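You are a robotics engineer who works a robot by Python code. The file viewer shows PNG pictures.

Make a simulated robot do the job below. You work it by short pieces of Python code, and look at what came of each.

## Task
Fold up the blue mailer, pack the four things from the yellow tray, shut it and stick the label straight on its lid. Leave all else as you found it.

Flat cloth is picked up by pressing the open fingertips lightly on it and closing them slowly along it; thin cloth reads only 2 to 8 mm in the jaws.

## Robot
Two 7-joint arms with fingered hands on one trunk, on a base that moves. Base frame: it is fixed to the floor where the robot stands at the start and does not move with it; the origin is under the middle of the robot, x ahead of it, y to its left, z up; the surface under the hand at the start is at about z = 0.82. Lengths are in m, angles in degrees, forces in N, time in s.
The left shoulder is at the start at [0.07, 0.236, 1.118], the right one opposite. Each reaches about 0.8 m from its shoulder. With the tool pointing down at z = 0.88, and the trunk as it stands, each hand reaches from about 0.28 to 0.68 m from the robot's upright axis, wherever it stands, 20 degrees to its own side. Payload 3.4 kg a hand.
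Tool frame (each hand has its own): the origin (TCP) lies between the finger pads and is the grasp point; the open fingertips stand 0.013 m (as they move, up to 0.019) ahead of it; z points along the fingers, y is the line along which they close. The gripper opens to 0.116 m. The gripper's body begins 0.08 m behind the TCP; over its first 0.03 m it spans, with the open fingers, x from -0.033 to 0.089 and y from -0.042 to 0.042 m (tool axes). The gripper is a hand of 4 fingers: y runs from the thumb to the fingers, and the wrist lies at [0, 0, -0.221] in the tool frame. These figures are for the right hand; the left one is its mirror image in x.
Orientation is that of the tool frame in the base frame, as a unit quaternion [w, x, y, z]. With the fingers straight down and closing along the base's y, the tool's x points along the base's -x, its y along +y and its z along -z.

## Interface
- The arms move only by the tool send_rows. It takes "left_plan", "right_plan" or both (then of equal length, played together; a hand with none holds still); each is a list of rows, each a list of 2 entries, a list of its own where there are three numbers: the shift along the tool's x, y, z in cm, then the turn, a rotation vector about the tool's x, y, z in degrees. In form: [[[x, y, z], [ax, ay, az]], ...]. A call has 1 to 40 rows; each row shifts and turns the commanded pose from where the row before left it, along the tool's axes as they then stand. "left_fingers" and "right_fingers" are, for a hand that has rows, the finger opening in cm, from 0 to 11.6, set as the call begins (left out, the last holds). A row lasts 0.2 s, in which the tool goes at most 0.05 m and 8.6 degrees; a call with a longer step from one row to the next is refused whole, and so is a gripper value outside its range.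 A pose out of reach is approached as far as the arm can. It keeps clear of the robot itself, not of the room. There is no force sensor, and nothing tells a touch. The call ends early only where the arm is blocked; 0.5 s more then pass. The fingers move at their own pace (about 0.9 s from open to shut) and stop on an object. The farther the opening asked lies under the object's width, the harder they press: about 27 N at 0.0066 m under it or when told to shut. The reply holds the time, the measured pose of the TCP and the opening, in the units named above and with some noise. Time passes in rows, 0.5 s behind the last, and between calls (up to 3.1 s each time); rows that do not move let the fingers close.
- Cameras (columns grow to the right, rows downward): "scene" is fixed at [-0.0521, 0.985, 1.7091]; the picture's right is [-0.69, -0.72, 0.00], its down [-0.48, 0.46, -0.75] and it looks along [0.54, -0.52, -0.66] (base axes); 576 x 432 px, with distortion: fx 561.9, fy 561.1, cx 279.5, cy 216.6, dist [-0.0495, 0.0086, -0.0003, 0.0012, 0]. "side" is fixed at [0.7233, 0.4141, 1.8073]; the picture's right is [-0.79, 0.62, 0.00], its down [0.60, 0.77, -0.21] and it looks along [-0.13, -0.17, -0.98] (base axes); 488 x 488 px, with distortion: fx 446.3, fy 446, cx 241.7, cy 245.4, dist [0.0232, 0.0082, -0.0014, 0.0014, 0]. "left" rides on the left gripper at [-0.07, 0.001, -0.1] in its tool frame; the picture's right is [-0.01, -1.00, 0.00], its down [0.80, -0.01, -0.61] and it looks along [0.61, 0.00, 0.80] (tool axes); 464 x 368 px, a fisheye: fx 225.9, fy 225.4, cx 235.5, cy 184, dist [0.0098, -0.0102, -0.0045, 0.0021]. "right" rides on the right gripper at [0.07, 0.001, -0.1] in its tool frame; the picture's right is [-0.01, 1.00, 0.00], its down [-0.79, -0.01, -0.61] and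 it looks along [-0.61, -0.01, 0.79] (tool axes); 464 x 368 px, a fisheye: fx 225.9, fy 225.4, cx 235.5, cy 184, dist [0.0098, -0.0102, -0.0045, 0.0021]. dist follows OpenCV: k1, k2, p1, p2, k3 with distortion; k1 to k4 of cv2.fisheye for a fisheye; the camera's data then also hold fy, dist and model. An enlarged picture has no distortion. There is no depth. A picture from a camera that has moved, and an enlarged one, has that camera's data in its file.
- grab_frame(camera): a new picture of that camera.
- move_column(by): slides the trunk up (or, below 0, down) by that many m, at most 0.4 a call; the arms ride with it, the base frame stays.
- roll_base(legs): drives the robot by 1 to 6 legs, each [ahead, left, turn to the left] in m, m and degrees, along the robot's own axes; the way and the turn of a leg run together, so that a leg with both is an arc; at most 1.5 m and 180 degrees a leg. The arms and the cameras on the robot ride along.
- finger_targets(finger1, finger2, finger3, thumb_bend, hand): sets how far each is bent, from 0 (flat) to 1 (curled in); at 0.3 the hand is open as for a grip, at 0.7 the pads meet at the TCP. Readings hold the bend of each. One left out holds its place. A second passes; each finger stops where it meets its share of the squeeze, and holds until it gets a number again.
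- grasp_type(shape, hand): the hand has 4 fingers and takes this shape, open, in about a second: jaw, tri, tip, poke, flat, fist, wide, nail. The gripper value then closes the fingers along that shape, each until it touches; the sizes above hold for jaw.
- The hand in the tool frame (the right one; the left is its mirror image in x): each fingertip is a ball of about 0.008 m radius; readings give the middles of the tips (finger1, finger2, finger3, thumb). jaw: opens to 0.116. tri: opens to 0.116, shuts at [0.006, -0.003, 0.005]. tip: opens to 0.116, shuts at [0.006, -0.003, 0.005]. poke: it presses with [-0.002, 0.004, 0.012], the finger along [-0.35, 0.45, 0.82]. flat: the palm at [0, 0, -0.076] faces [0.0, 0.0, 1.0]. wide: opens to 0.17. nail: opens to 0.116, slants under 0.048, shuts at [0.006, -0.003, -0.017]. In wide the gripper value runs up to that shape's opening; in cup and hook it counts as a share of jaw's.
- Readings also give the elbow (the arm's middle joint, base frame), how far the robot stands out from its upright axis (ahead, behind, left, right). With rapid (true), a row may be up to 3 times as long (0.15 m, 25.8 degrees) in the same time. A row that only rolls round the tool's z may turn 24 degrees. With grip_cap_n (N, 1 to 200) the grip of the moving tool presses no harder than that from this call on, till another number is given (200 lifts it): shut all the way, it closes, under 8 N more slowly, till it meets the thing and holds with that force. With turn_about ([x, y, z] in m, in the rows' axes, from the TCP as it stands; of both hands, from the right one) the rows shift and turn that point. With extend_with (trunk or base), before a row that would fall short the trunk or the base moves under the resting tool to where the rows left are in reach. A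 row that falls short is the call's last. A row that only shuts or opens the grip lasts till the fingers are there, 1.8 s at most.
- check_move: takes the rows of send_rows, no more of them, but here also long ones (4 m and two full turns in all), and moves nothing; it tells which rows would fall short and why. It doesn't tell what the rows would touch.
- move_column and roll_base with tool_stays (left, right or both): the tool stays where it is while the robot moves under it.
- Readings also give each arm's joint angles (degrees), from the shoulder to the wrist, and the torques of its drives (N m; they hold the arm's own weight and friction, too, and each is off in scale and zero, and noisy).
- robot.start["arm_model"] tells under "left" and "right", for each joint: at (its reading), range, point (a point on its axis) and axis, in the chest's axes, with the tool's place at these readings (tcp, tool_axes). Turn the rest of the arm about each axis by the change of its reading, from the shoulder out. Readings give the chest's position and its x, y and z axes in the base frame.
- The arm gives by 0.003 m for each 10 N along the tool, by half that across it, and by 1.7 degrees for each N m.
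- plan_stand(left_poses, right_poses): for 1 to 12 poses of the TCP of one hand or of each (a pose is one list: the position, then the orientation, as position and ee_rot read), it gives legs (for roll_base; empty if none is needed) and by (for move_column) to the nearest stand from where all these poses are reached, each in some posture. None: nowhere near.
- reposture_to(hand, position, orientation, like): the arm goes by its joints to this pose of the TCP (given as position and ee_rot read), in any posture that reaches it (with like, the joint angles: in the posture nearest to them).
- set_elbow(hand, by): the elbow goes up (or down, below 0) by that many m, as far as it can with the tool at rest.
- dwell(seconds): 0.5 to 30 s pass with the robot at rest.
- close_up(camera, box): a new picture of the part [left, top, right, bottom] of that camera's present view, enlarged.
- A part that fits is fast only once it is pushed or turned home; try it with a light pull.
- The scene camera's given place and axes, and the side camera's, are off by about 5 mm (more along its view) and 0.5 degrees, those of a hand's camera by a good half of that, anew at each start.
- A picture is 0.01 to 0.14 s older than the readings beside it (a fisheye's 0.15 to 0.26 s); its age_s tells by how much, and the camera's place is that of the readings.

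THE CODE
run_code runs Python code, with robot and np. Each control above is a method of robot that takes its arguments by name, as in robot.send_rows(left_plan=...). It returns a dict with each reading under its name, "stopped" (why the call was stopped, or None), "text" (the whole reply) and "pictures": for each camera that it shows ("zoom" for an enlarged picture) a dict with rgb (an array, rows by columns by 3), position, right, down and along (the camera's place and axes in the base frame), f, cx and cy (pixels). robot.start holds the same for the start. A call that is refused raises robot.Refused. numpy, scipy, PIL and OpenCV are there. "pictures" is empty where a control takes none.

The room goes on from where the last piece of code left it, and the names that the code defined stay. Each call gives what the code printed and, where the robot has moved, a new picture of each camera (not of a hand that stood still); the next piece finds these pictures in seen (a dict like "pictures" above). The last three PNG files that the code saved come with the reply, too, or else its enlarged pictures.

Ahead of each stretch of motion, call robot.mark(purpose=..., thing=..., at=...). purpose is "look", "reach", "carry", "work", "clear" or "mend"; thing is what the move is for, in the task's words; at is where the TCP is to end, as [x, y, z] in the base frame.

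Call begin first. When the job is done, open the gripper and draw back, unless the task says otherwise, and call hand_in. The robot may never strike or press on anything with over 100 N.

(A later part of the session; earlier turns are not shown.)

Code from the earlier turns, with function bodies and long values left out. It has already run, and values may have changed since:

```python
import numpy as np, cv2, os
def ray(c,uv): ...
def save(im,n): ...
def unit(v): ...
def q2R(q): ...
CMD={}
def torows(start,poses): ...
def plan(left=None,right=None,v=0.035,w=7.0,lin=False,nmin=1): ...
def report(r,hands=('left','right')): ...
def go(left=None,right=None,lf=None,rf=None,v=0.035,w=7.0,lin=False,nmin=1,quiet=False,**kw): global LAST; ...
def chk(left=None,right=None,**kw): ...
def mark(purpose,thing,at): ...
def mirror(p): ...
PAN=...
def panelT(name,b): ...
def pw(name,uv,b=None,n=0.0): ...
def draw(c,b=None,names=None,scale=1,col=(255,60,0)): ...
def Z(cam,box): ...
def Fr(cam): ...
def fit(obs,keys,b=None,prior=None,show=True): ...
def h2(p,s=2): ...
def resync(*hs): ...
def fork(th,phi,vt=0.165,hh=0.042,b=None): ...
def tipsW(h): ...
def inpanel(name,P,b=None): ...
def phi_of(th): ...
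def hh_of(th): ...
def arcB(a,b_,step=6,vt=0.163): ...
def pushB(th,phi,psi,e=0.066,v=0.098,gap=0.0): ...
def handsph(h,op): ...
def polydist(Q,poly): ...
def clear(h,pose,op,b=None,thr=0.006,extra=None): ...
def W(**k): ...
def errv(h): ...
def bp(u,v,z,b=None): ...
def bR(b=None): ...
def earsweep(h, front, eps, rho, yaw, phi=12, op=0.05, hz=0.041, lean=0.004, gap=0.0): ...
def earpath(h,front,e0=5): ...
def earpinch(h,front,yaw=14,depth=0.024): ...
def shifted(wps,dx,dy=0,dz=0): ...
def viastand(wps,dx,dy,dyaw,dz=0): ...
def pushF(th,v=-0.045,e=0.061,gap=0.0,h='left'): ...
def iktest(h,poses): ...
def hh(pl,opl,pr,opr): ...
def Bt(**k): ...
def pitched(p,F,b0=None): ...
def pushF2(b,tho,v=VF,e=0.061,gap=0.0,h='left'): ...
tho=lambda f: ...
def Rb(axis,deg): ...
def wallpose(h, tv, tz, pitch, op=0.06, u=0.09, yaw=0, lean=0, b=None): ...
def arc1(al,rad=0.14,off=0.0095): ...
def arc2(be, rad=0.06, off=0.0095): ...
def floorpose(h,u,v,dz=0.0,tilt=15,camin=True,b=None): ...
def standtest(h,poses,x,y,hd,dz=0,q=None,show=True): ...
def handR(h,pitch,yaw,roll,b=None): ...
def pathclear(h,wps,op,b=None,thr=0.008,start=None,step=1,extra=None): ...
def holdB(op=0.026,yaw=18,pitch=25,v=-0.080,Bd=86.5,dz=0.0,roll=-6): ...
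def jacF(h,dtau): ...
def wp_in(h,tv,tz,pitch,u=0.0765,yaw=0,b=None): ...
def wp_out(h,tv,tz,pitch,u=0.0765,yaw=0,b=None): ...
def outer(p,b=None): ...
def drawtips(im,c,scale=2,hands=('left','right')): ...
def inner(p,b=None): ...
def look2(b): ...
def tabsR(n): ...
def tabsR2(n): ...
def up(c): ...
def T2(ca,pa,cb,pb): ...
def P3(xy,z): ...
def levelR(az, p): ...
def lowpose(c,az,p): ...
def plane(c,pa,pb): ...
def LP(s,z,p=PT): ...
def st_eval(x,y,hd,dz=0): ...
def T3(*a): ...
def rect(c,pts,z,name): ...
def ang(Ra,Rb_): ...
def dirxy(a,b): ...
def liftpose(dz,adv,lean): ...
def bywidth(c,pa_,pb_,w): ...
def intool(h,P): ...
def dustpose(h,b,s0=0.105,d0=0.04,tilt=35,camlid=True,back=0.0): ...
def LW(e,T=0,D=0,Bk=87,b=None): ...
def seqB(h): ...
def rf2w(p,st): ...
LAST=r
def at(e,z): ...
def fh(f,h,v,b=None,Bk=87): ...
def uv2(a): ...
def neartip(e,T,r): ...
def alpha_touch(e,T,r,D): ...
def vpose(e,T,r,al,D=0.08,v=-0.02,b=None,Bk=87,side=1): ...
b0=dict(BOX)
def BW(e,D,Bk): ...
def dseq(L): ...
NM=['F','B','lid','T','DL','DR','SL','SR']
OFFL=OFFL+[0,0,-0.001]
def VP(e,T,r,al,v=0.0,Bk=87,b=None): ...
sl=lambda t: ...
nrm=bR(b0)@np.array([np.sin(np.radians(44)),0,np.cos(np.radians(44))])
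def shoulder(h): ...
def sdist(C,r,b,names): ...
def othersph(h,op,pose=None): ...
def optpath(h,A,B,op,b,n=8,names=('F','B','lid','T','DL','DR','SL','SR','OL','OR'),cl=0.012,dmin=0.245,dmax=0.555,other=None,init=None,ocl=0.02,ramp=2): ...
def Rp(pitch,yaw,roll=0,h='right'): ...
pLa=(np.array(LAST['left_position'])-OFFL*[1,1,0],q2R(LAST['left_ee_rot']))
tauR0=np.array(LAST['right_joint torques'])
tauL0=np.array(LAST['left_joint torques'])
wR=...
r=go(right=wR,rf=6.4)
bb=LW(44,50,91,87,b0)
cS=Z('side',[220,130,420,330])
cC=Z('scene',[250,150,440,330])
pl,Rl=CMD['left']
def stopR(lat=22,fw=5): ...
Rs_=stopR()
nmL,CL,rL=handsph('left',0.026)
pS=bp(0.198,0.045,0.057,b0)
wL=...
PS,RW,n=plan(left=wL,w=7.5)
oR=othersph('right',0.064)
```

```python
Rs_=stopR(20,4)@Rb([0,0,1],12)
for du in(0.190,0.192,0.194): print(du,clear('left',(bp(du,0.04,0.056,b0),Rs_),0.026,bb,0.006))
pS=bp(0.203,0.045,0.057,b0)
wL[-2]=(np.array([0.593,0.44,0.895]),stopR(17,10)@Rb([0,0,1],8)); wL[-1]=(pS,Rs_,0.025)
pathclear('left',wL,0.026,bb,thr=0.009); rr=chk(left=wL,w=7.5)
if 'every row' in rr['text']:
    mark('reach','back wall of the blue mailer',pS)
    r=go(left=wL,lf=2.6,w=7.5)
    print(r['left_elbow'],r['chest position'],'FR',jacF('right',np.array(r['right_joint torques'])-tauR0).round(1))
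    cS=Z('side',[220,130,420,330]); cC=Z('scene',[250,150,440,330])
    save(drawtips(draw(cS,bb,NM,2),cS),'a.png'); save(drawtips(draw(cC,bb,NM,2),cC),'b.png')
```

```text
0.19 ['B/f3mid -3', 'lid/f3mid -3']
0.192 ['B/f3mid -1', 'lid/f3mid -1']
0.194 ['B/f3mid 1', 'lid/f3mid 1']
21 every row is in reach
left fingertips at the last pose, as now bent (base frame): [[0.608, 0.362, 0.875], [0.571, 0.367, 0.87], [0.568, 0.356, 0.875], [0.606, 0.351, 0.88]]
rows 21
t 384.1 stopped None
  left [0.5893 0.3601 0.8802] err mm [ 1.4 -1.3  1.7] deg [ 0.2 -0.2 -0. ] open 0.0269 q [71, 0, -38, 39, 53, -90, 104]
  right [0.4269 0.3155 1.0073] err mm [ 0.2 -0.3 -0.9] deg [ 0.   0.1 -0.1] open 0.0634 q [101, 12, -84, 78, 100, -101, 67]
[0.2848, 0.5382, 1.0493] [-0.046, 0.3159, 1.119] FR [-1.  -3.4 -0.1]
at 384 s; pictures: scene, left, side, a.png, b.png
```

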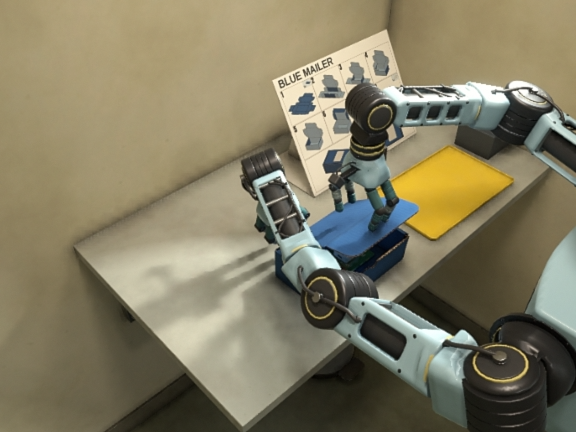

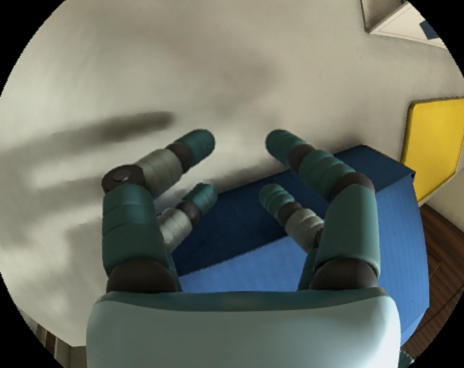

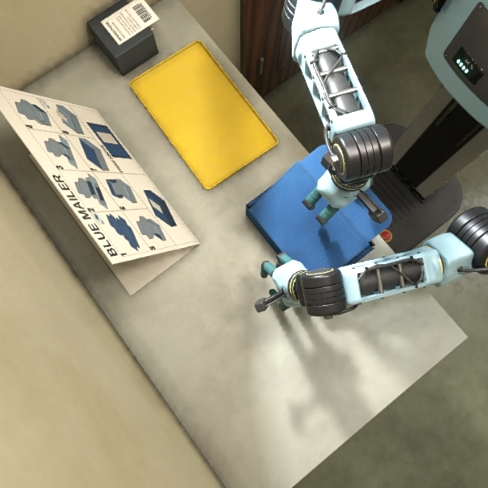

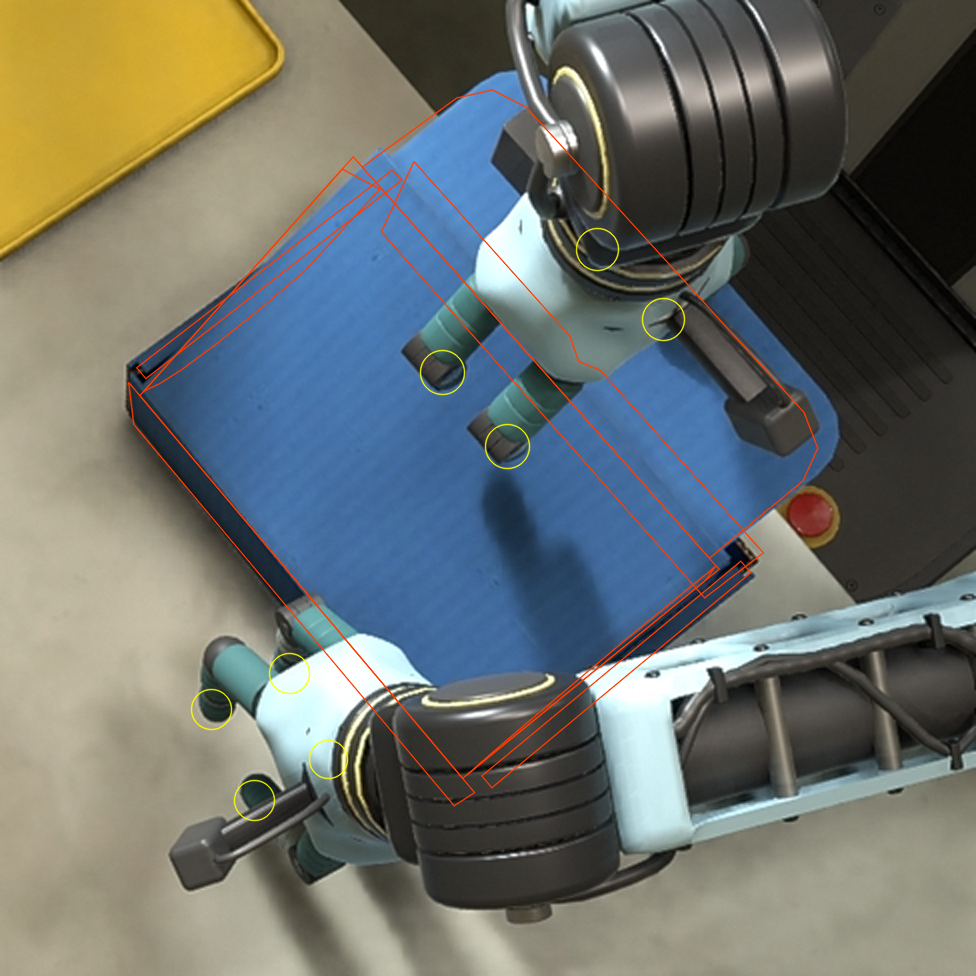

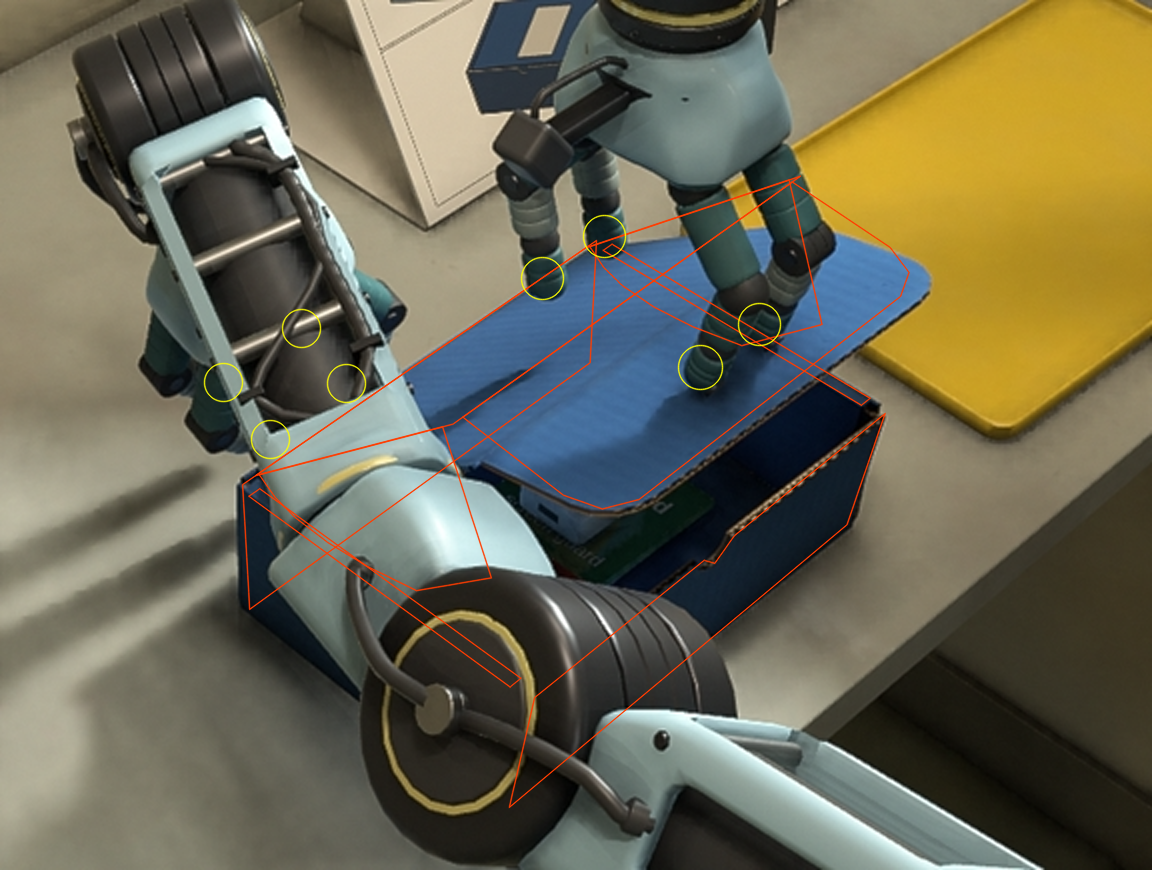

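```python
cS=Z('side',[270,130,410,270]); cC=Z('scene',[300,185,430,282]); cR=Fr('right')
g=LW(37,30,90,87,b0)
save(draw(cS,g,NM,2),'a.png'); save(draw(cC,g,NM,2),'b.png'); save(drawtips(draw(cR,g,['lid','T','F'],2),cR,hands=('right',)),'c.png')
```

```text
at 384 s; pictures: a.png, b.png, c.png
```

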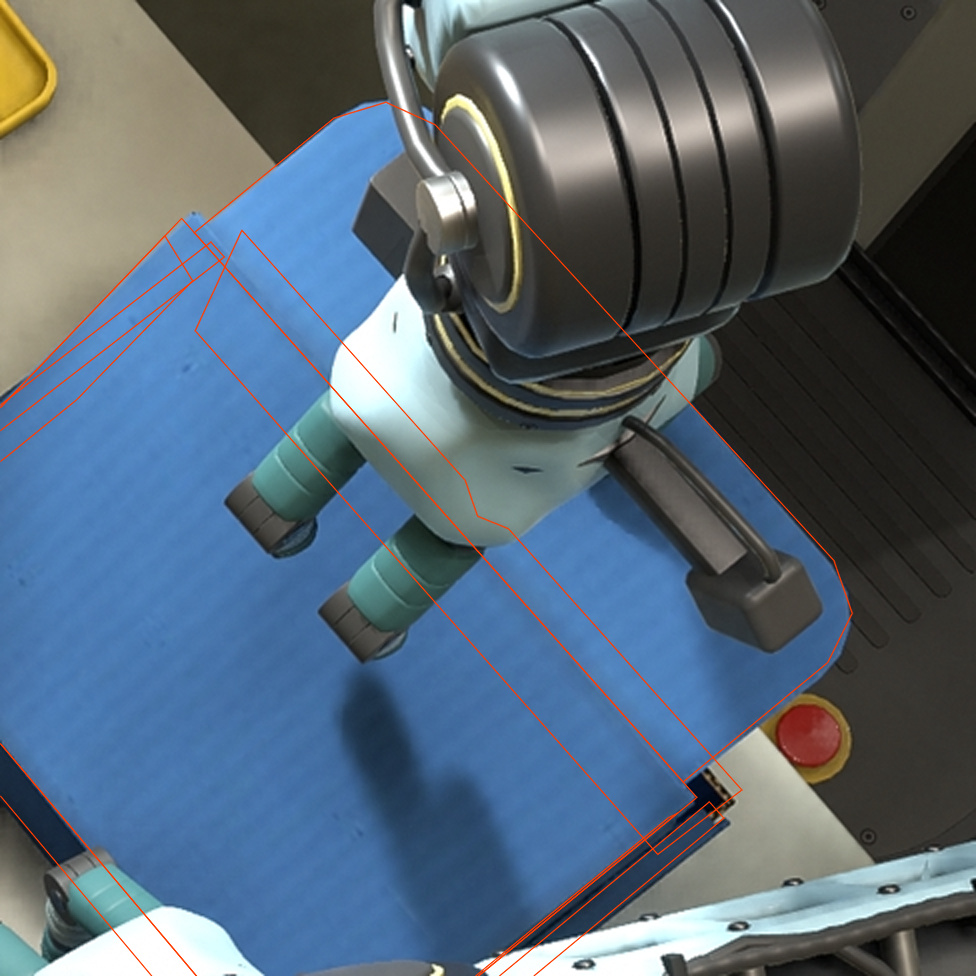

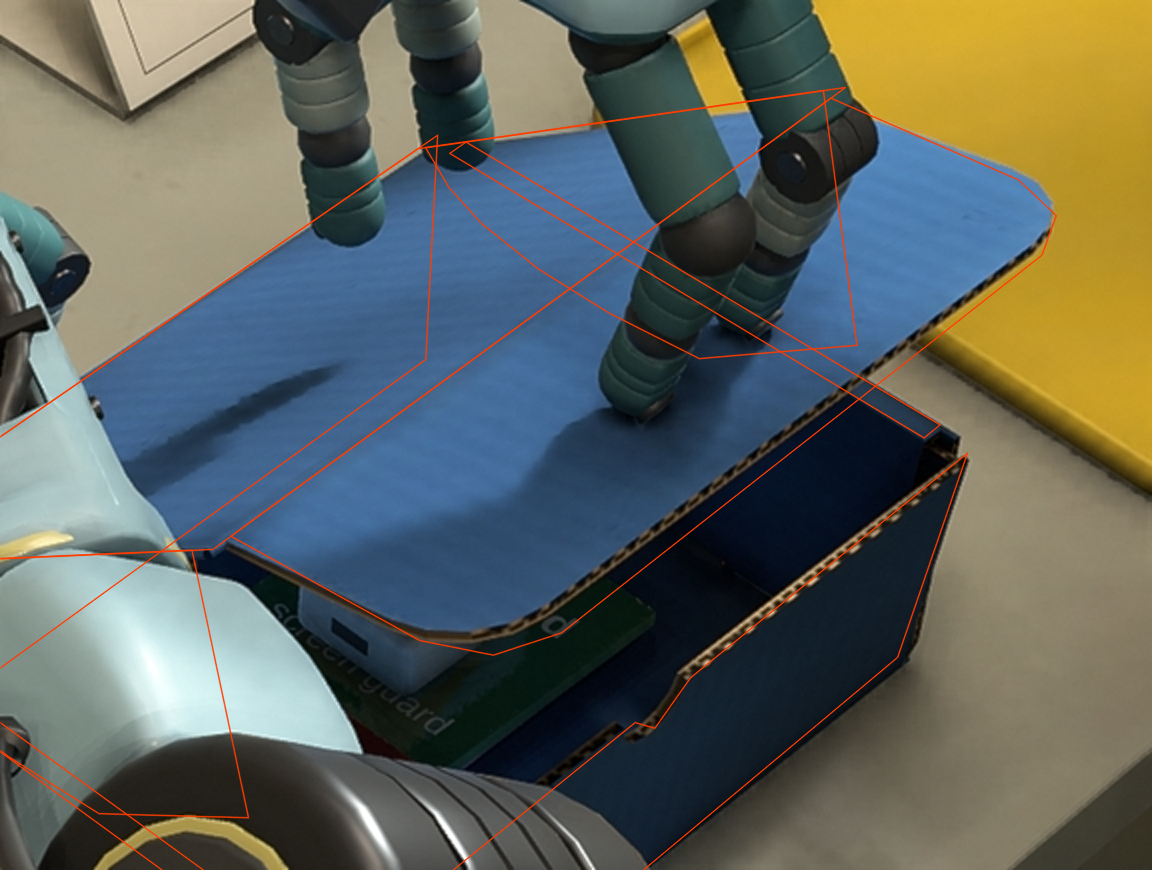

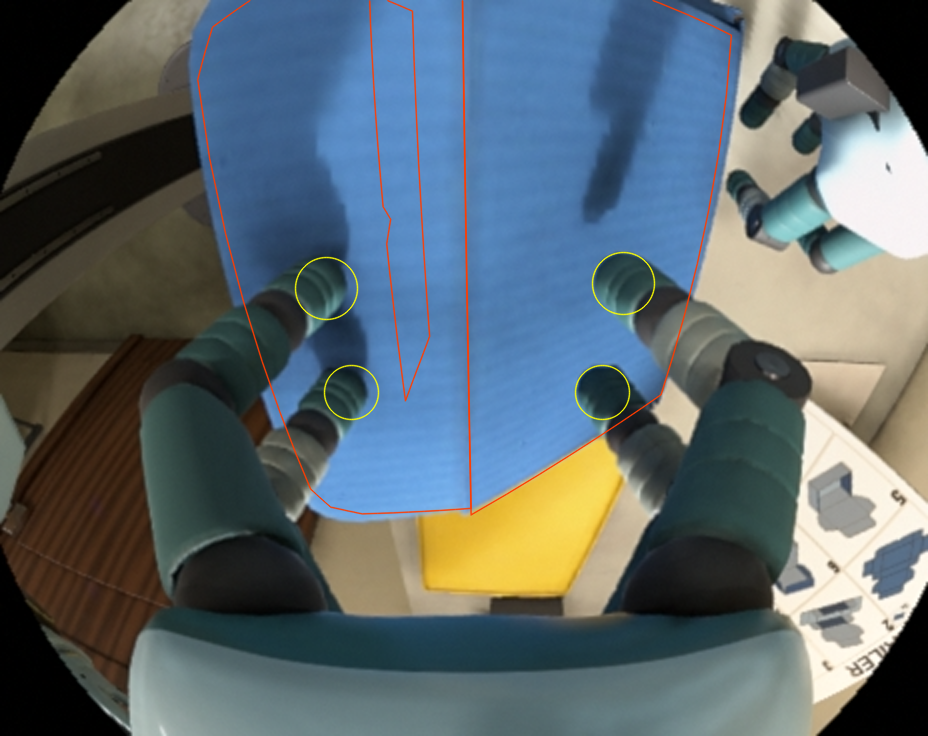

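```python
def fhof(P,b=None,Bk=87):
    Q=inpanel('base',P,b or b0); return np.stack([0.153+0.075*np.cos(np.radians(Bk))-Q[...,0],Q[...,2]-0.075*np.sin(np.radians(Bk))],-1)
def line2(c,px):
    o=c['position']; d=ray(c,h2(px))[0]; a=fhof(o); e=fhof(o+d)-a; return a,e/np.linalg.norm(e)
def isect(obs):
    A=[];B=[]
    for c,px in obs:
        a,e=line2(c,px); n=np.array([-e[1],e[0]]); A.append(n); B.append(n@a)
    x=np.linalg.lstsq(np.array(A),np.array(B),rcond=None)[0]; return x.round(4),(np.array(A)@x-np.array(B)).round(4)
print('edge',isect([(cC,(600,571)),(cC,(800,420)),(cC,(1000,270)),(cS,(720,436)),(cS,(800,525))]))
print('edge w/ R cam',isect([(cC,(600,571)),(cC,(800,420)),(cC,(1000,270)),(cR,(204,170)),(cR,(230,295))]))
print('crease',isect([(cC,(226,546)),(cS,(685,782)),(cS,(203,226))]))
print('front wall top',isect([(cC,(750,625)),(cC,(900,510)),(cS,(720,785))]))
print('tips',fhof(tipsW('right')).round(4))
cS2=Z('side',[235,195,335,300]); save(draw(cS2,g,NM,2),'a.png')
zR=Z('right',[70,20,270,220]); save(up(zR),'b.png')
```

```text
edge (array([0.1874, 0.1025]), array([ 0.0009,  0.0001, -0.001 , -0.0001,  0.0001]))
edge w/ R cam (array([0.1885, 0.1045]), array([ 0.0009,  0.0001, -0.001 ,  0.0007, -0.0007]))
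crease (array([0.1206, 0.0899]), array([-0.    ,  0.0013, -0.0013]))
front wall top (array([ 0.1617, -0.0049]), array([ 0.0006, -0.0006,  0.    ]))
tips [[0.076  0.1045]
 [0.0759 0.1046]
 [0.1552 0.1071]
 [0.1556 0.1085]]
at 384 s; pictures: a.png, b.png
```

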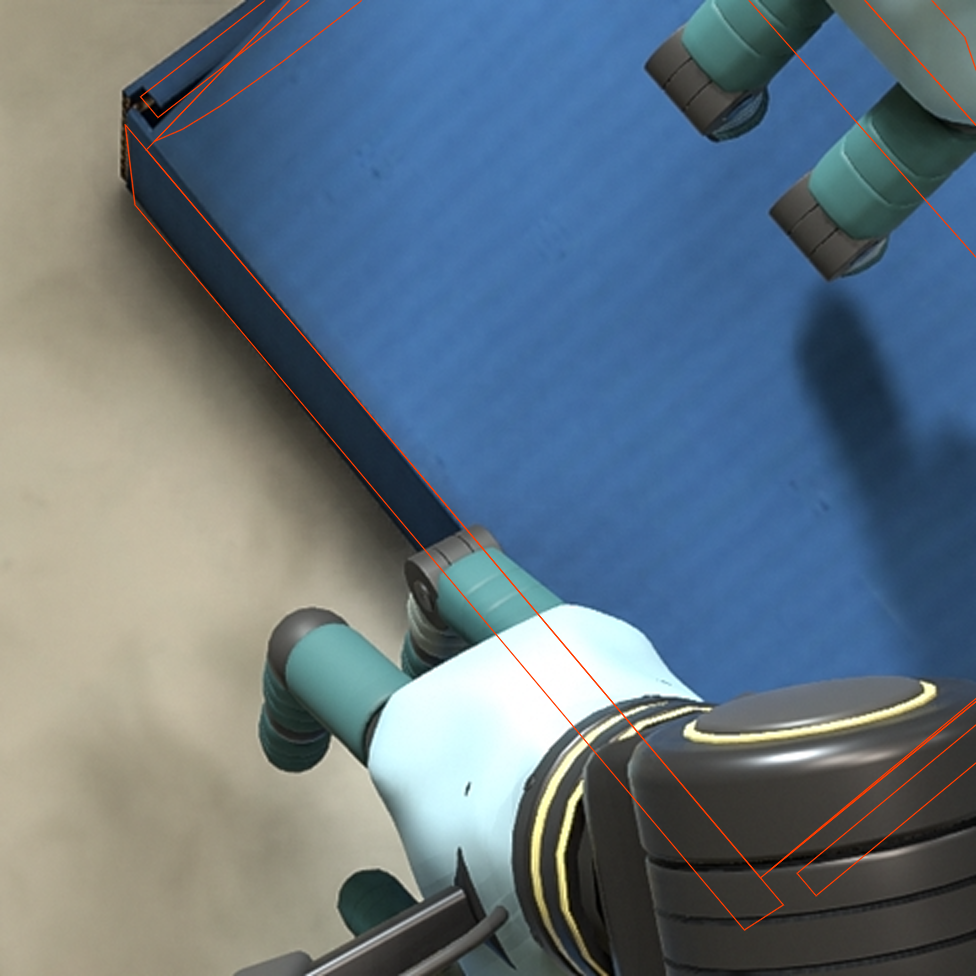

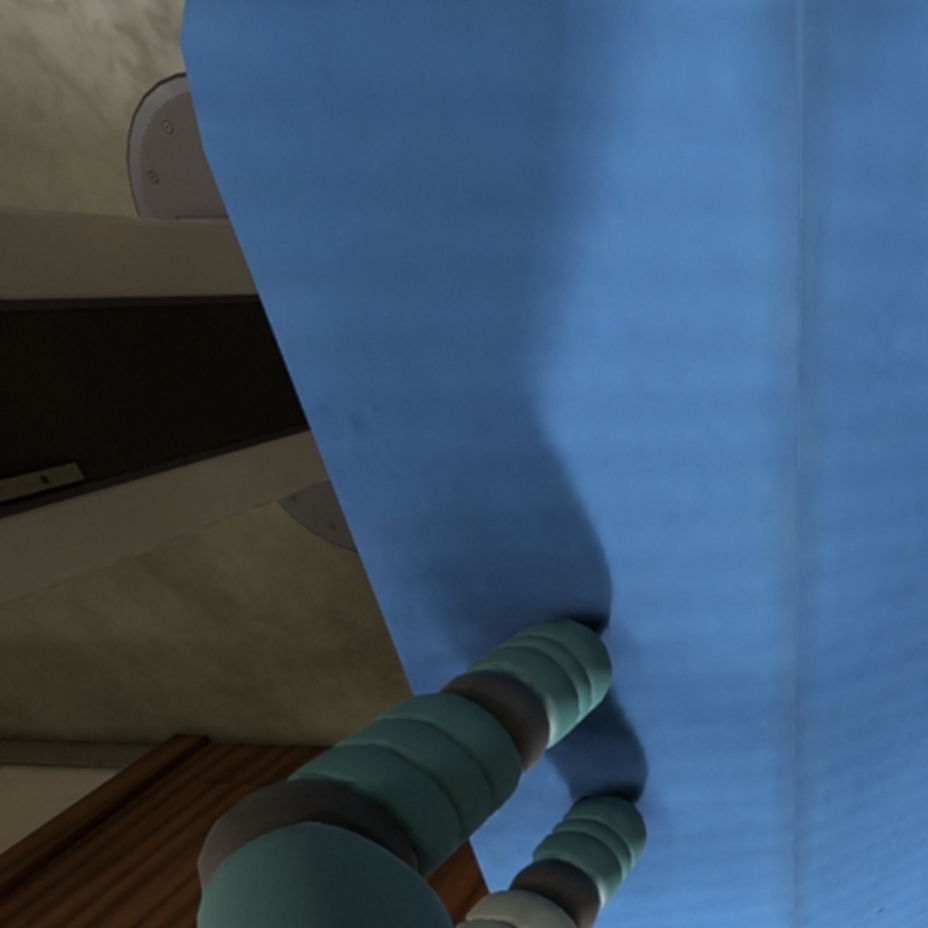

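```python
DD=0.112
def NP(n,al,D=None,v=0.002):
    D=D or DD; q=np.array(n)-uv2(al-90)*D/2+uv2(al)*0.005
    a=bR(b0)@np.array([-uv2(al)[0],0,uv2(al)[1]]); x=bR(b0)@np.array([0,1.0,0]); z=-a
    return fh(q[0],q[1],v,b0,87),np.stack([x,np.cross(z,x),z],1)
wR=[NP((0.176,0.1125),92)+(0.007,),NP((0.186,0.1135),92)+(0.007,),NP((0.1905,0.1125),92)+(0.005,)]
pS2=bp(0.194,0.043,0.056,b0)
mark('work','tuck flap of the blue mailer',wR[-1][0])
r=go(left=[(pS2,Rs_)],right=wR,rf=9.6)
print(fhof(tipsW('right')).round(4))
cS=Z('side',[270,130,410,270]); cC=Z('scene',[300,185,430,282]); zR=Z('right',[60,60,260,260]); cR=Fr('right')
save(draw(cS,g,['lid','T','F'],2),'a.png'); save(drawtips(draw(cC,g,['lid','T','F'],2),cC,hands=('right',)),'b.png'); save(up(cR),'c.png')
```

```text
rows 4
t 385.5 stopped None
  left [0.5792 0.3581 0.8778] err mm [ 0.3 -1.2  0.3] deg [ 0.3 -0.3  0.1] open 0.0269 q [68, 2, -38, 46, 53, -92, 107]
  right [0.4076 0.3155 1.0124] err mm [-0.5 -0.   0.5] deg [ 0.   0.1 -0.1] open 0.0922 q [102, 14, -85, 83, 103, -100, 70]
[[0.0864 0.1076]
 [0.0864 0.1084]
 [0.1896 0.1131]
 [0.1882 0.1132]]
at 386 s; pictures: scene, right, left, side, a.png, b.png, c.png
```

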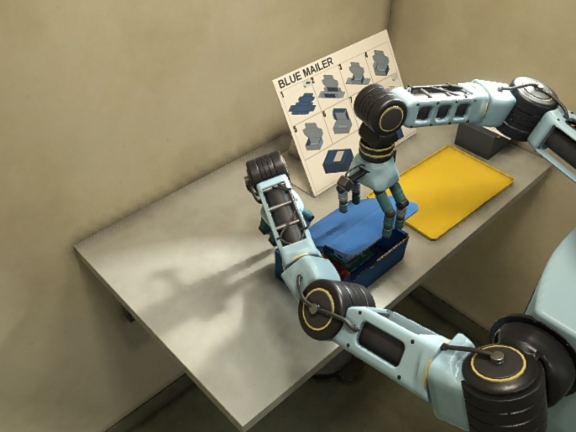

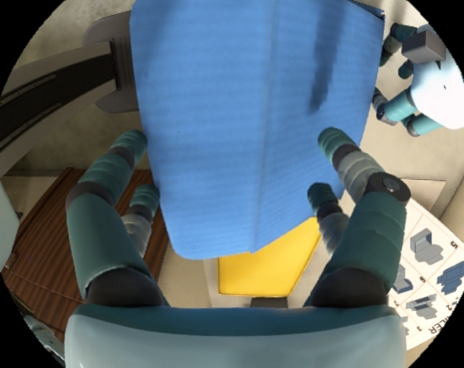

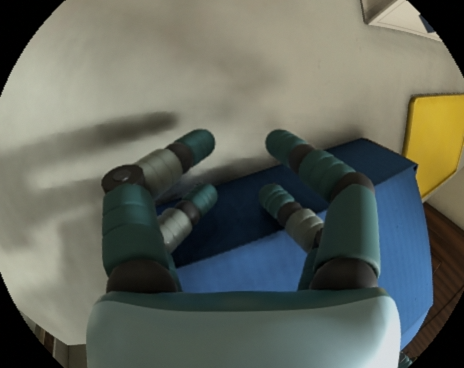

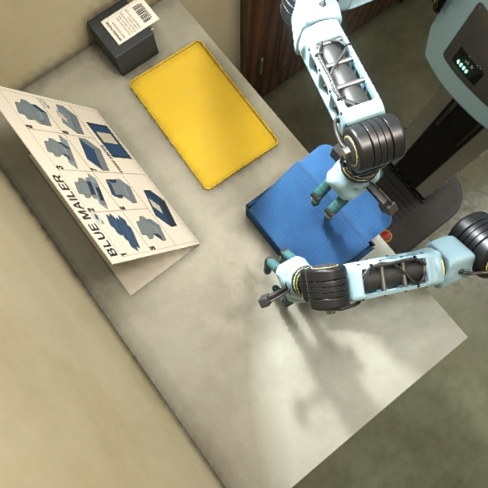

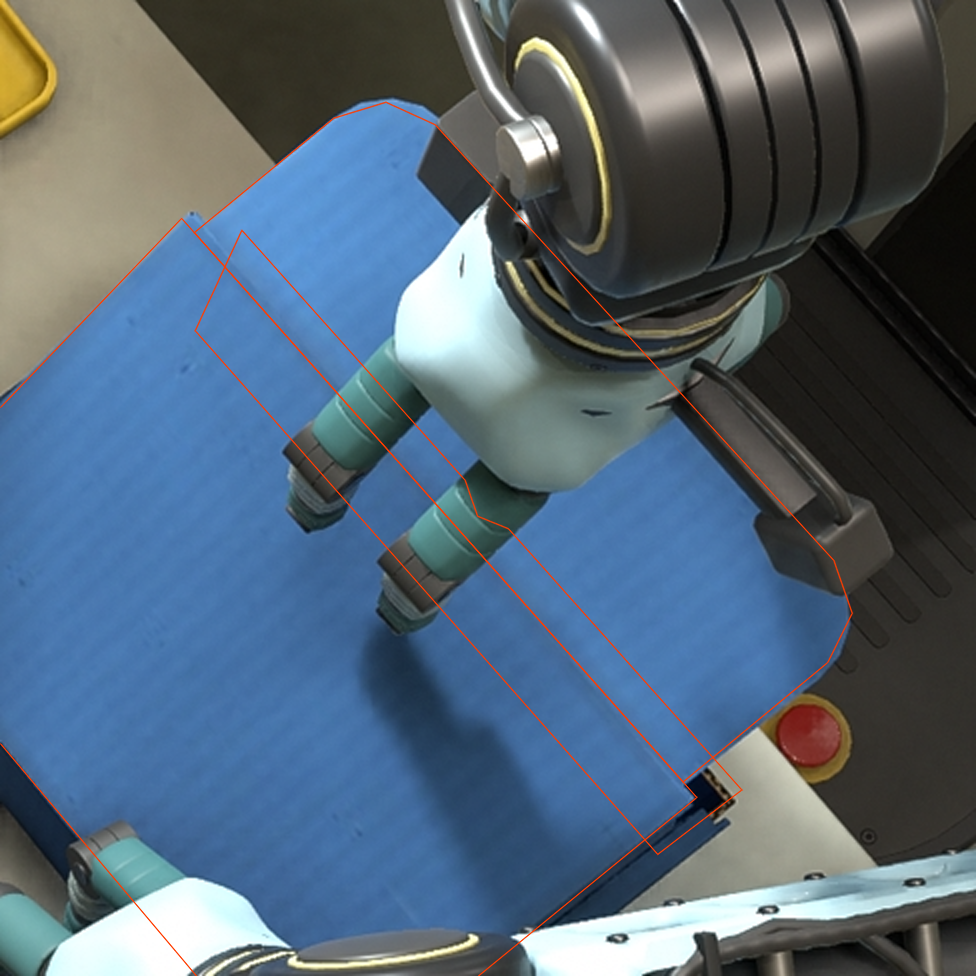

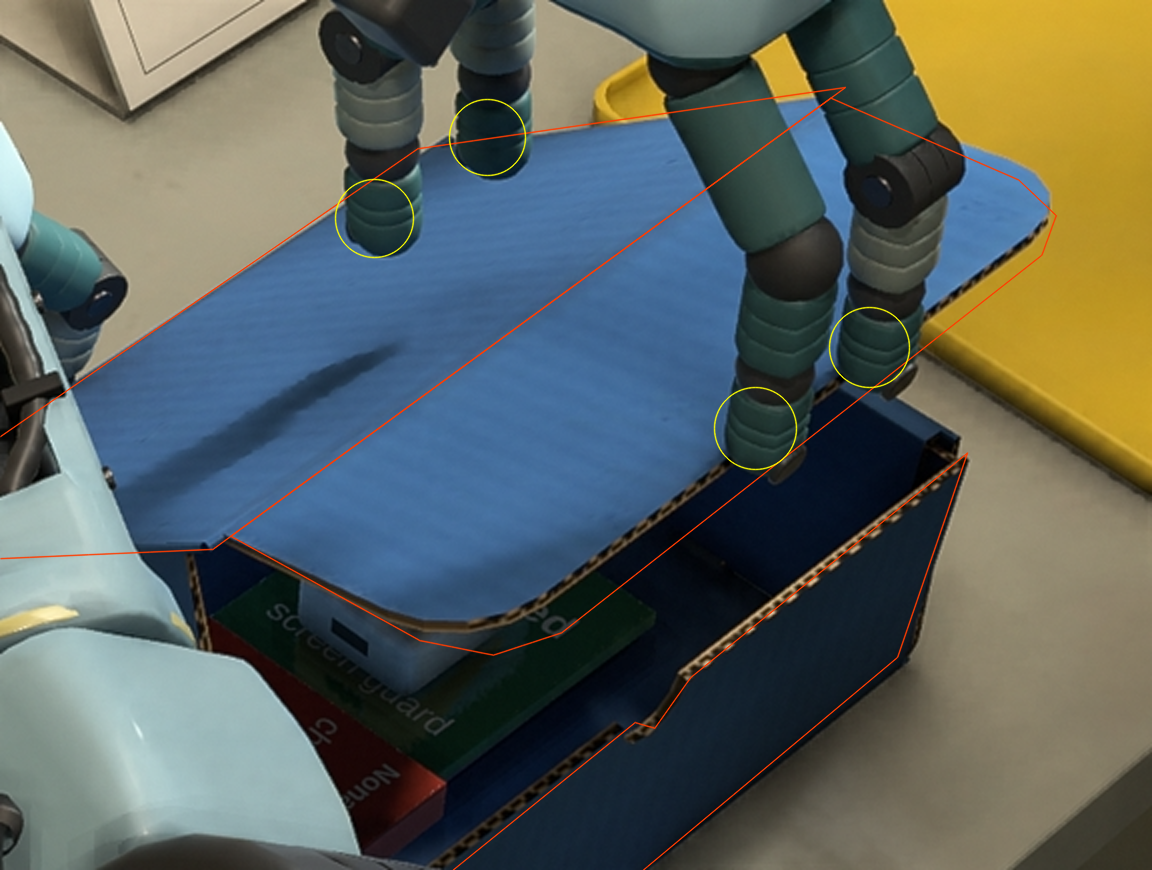

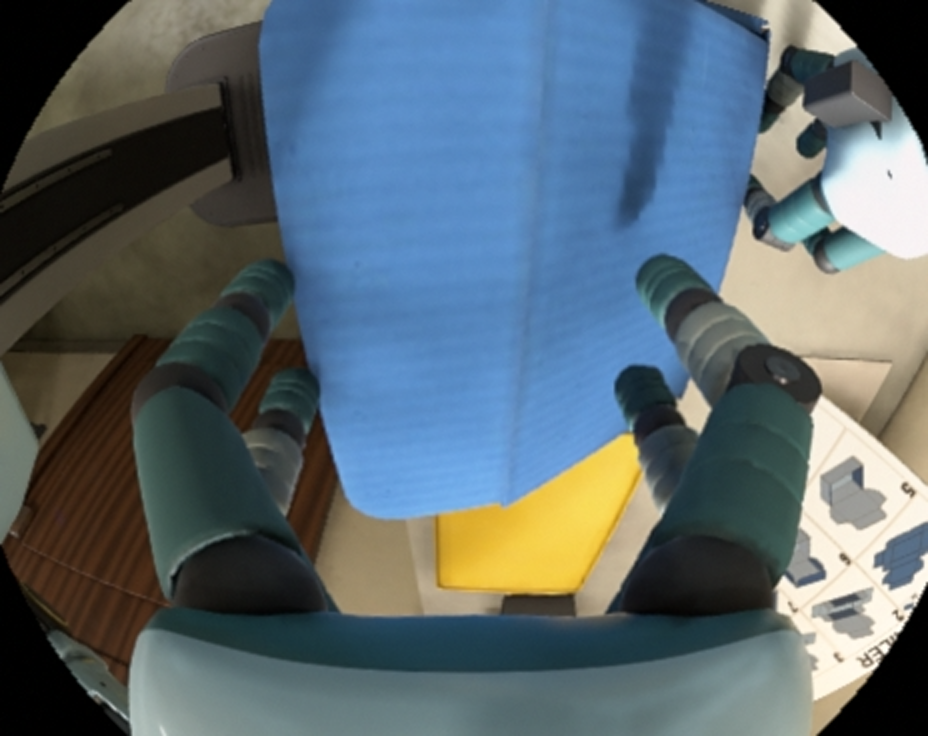

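```python
print('edge',isect([(cC,(600,557)),(cC,(700,482)),(cC,(1000,258)),(cS,(800,525)),(cS,(440,127))]))
print('edge R+scene',isect([(cC,(600,553)),(cC,(700,478)),(cC,(1000,254)),(cR,(277,200)),(cR,(303,330))]))
print('crease',isect([(cC,(222,541)),(cS,(684,782)),(cS,(202,225))]))
print('tip1',isect([(cC,(765,432)),(cR,(264,286))]),'tip2',isect([(cC,(879,350)),(cR,(294,392))]))
print('far1',isect([(cC,(383,220)),(cR,(665,284))]))
print(LAST['right_fingertips'],LAST['right_bend'])
```

```text
edge (array([0.1864, 0.1053]), array([ 0.0009,  0.0004, -0.0013,  0.0004, -0.0004]))
edge R+scene (array([0.1864, 0.1066]), array([ 0.0008,  0.0004, -0.0012,  0.0003, -0.0003]))
crease (array([0.12  , 0.0914]), array([-0.    ,  0.0014, -0.0014]))
tip1 (array([0.1913, 0.1146]), array([-0., -0.])) tip2 (array([0.1921, 0.1138]), array([-0., -0.]))
far1 (array([0.0683, 0.0793]), array([-0., -0.]))
[[0.0193, 0.0487, 0.0066], [-0.0186, 0.0488, 0.0058], [-0.0184, -0.0545, 0.0049], [0.0183, -0.0532, 0.0048]] [0.42, 0.42, 0.38, 0.38]
at 386 s; pictures: none, as the robot has not moved
```

```python
def corner(e,T): return 0.1505*uv2(e)+0.069*uv2(e-T)+0.0015*uv2(e-T+90)
def altouch(n,e,D=0.108): return e-np.degrees(np.arcsin((0.010-np.array(n)@uv2(e+90))/D))+90
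def EP(e,T,al=None,psi0=42,mar=4):
    a=92
    for _ in range(3):
        psi=psi0+(a-92); n=corner(e,T)+0.008*uv2(max(psi,e-T+90) if T>80 else psi); a=min(92,altouch(n,e)-mar) if al is None else al
    return NP(n-np.array([0.0010,0.0012]),a),a,n
L=[(37.3,27),(37.3,35),(37,43),(36.5,52),(36,60)]
wR=[EP(*x)[0] for x in L]; print([(round(EP(*x)[1]),EP(*x)[2].round(4).tolist()) for x in L])
tauR1=np.array(LAST['right_joint torques']); tauL1=np.array(LAST['left_joint torques'])
mark('work','tuck flap of the blue mailer',wR[-1][0])
r=go(right=wR,v=0.008,w=3)
print(fhof(tipsW('right')).round(4),'FR',jacF('right',np.array(r['right_joint torques'])-tauR1).round(1),'FL',jacF('left',np.array(r['left_joint torques'])-tauL1).round(1))
g=LW(36,60,90,87,b0)
cS=Z('side',[240,130,410,300]); cC=Z('scene',[300,195,430,292]); cR=Fr('right')
save(draw(cS,g,['lid','T','F'],2),'a.png'); save(drawtips(draw(cC,g,['lid','T','F'],2),cC,hands=('right',)),'b.png'); save(up(cR),'c.png')
```

```text
[(92, [0.1933, 0.1104]), (92, [0.1945, 0.1008]), (92, [0.1949, 0.0902]), (87, [0.1943, 0.0773]), (82, [0.1922, 0.066])]
rows 7
t 387.6 stopped None
  left [0.5793 0.3577 0.8778] err mm [ 0.4 -1.6  0.3] deg [ 0.2 -0.2 -0. ] open 0.0274 q [68, 2, -38, 46, 53, -92, 107]
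  right [0.4071 0.314  0.9731] err mm [ 1.  -1.5 -0.9] deg [ 0.1 -0.  -0.1] open 0.0941 q [100, 18, -88, 96, 92, -92, 78]
[[0.0796 0.08  ]
 [0.0791 0.0808]
 [0.191  0.0642]
 [0.1899 0.065 ]] FR [2.7 1.1 1.4] FL [-2.1 -0.1  0.2]
at 388 s; pictures: scene, right, side, a.png, b.png, c.png
```

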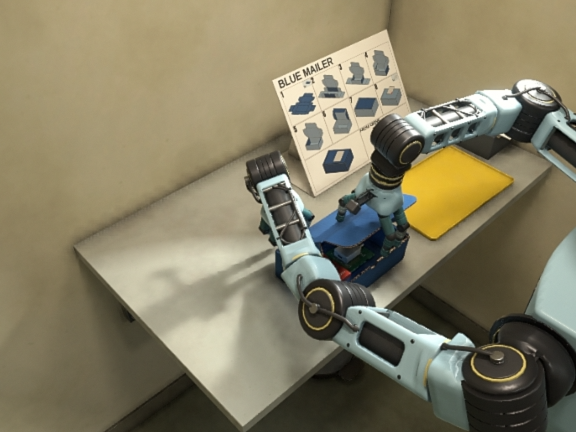

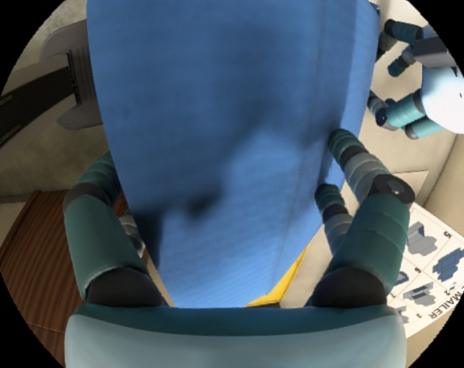

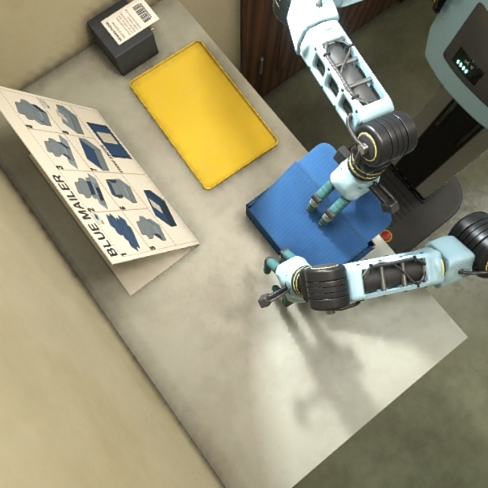

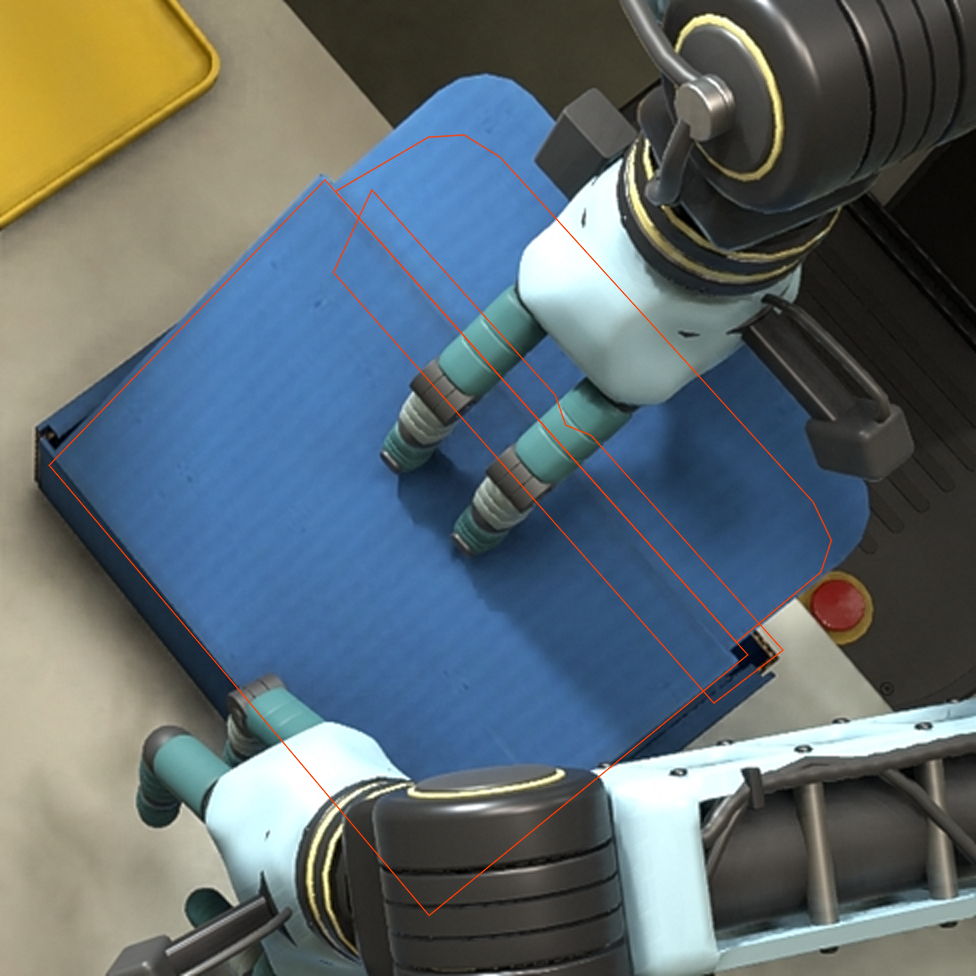

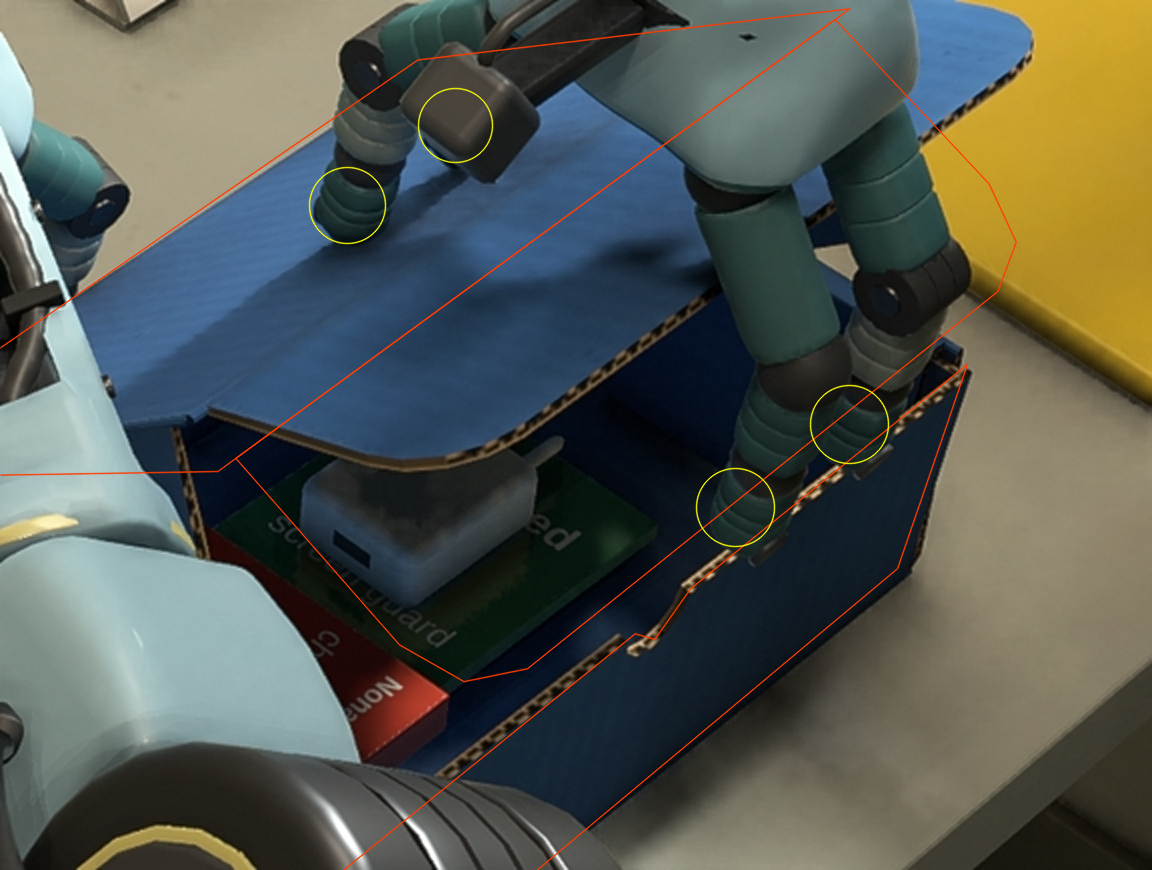

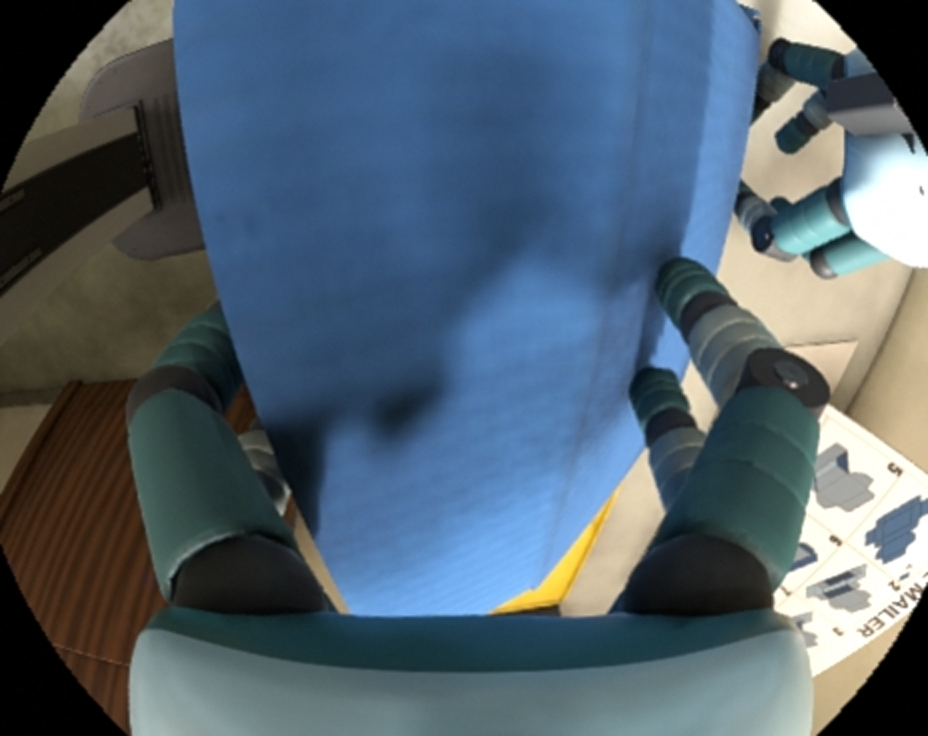

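```python
print('edge',isect([(cC,(520,431)),(cC,(700,303)),(cC,(1000,82)),(cS,(540,110)),(cS,(830,432))]),'crease',isect([(cC,(203,413)),(cS,(727,644)),(cS,(333,186))]))
pr,Rr=CMD['right']
p1=pr-Rr[:,2]*0.016+np.array([-0.003,0,0])
mark('mend','tuck flap of the blue mailer',p1)
r=go(right=[(p1,Rr)],v=0.005)
print(fhof(tipsW('right')).round(4))
g=LW(41,20,90,87,b0)
cS=Z('side',[240,130,410,300]); cC=Z('scene',[300,175,430,272]); cR=Fr('right')
save(draw(cS,g,['lid','T','F'],2),'a.png'); save(drawtips(draw(cC,g,['lid','T','F'],2),cC,hands=('right',)),'b.png')
```

```text
edge (array([0.1788, 0.1219]), array([ 0.0015, -0.    , -0.0014, -0.0005,  0.0005])) crease (array([0.1149, 0.0997]), array([-0.    ,  0.0016, -0.0016]))
rows 4
t 388.9 stopped None
  left [0.5793 0.3576 0.8779] err mm [ 0.4 -1.7  0.4] deg [ 0.2 -0.2 -0. ] open 0.0268 q [68, 2, -38, 46, 53, -92, 107]
  right [0.4027 0.3141 0.9874] err mm [ 1.9 -1.4 -2.5] deg [ 0.1 -0.  -0.1] open 0.095 q [102, 18, -87, 97, 94, -94, 78]
[[0.084  0.0943]
 [0.0838 0.0946]
 [0.1954 0.0785]
 [0.1943 0.0793]]
at 389 s; pictures: scene, right, side, a.png, b.png
```

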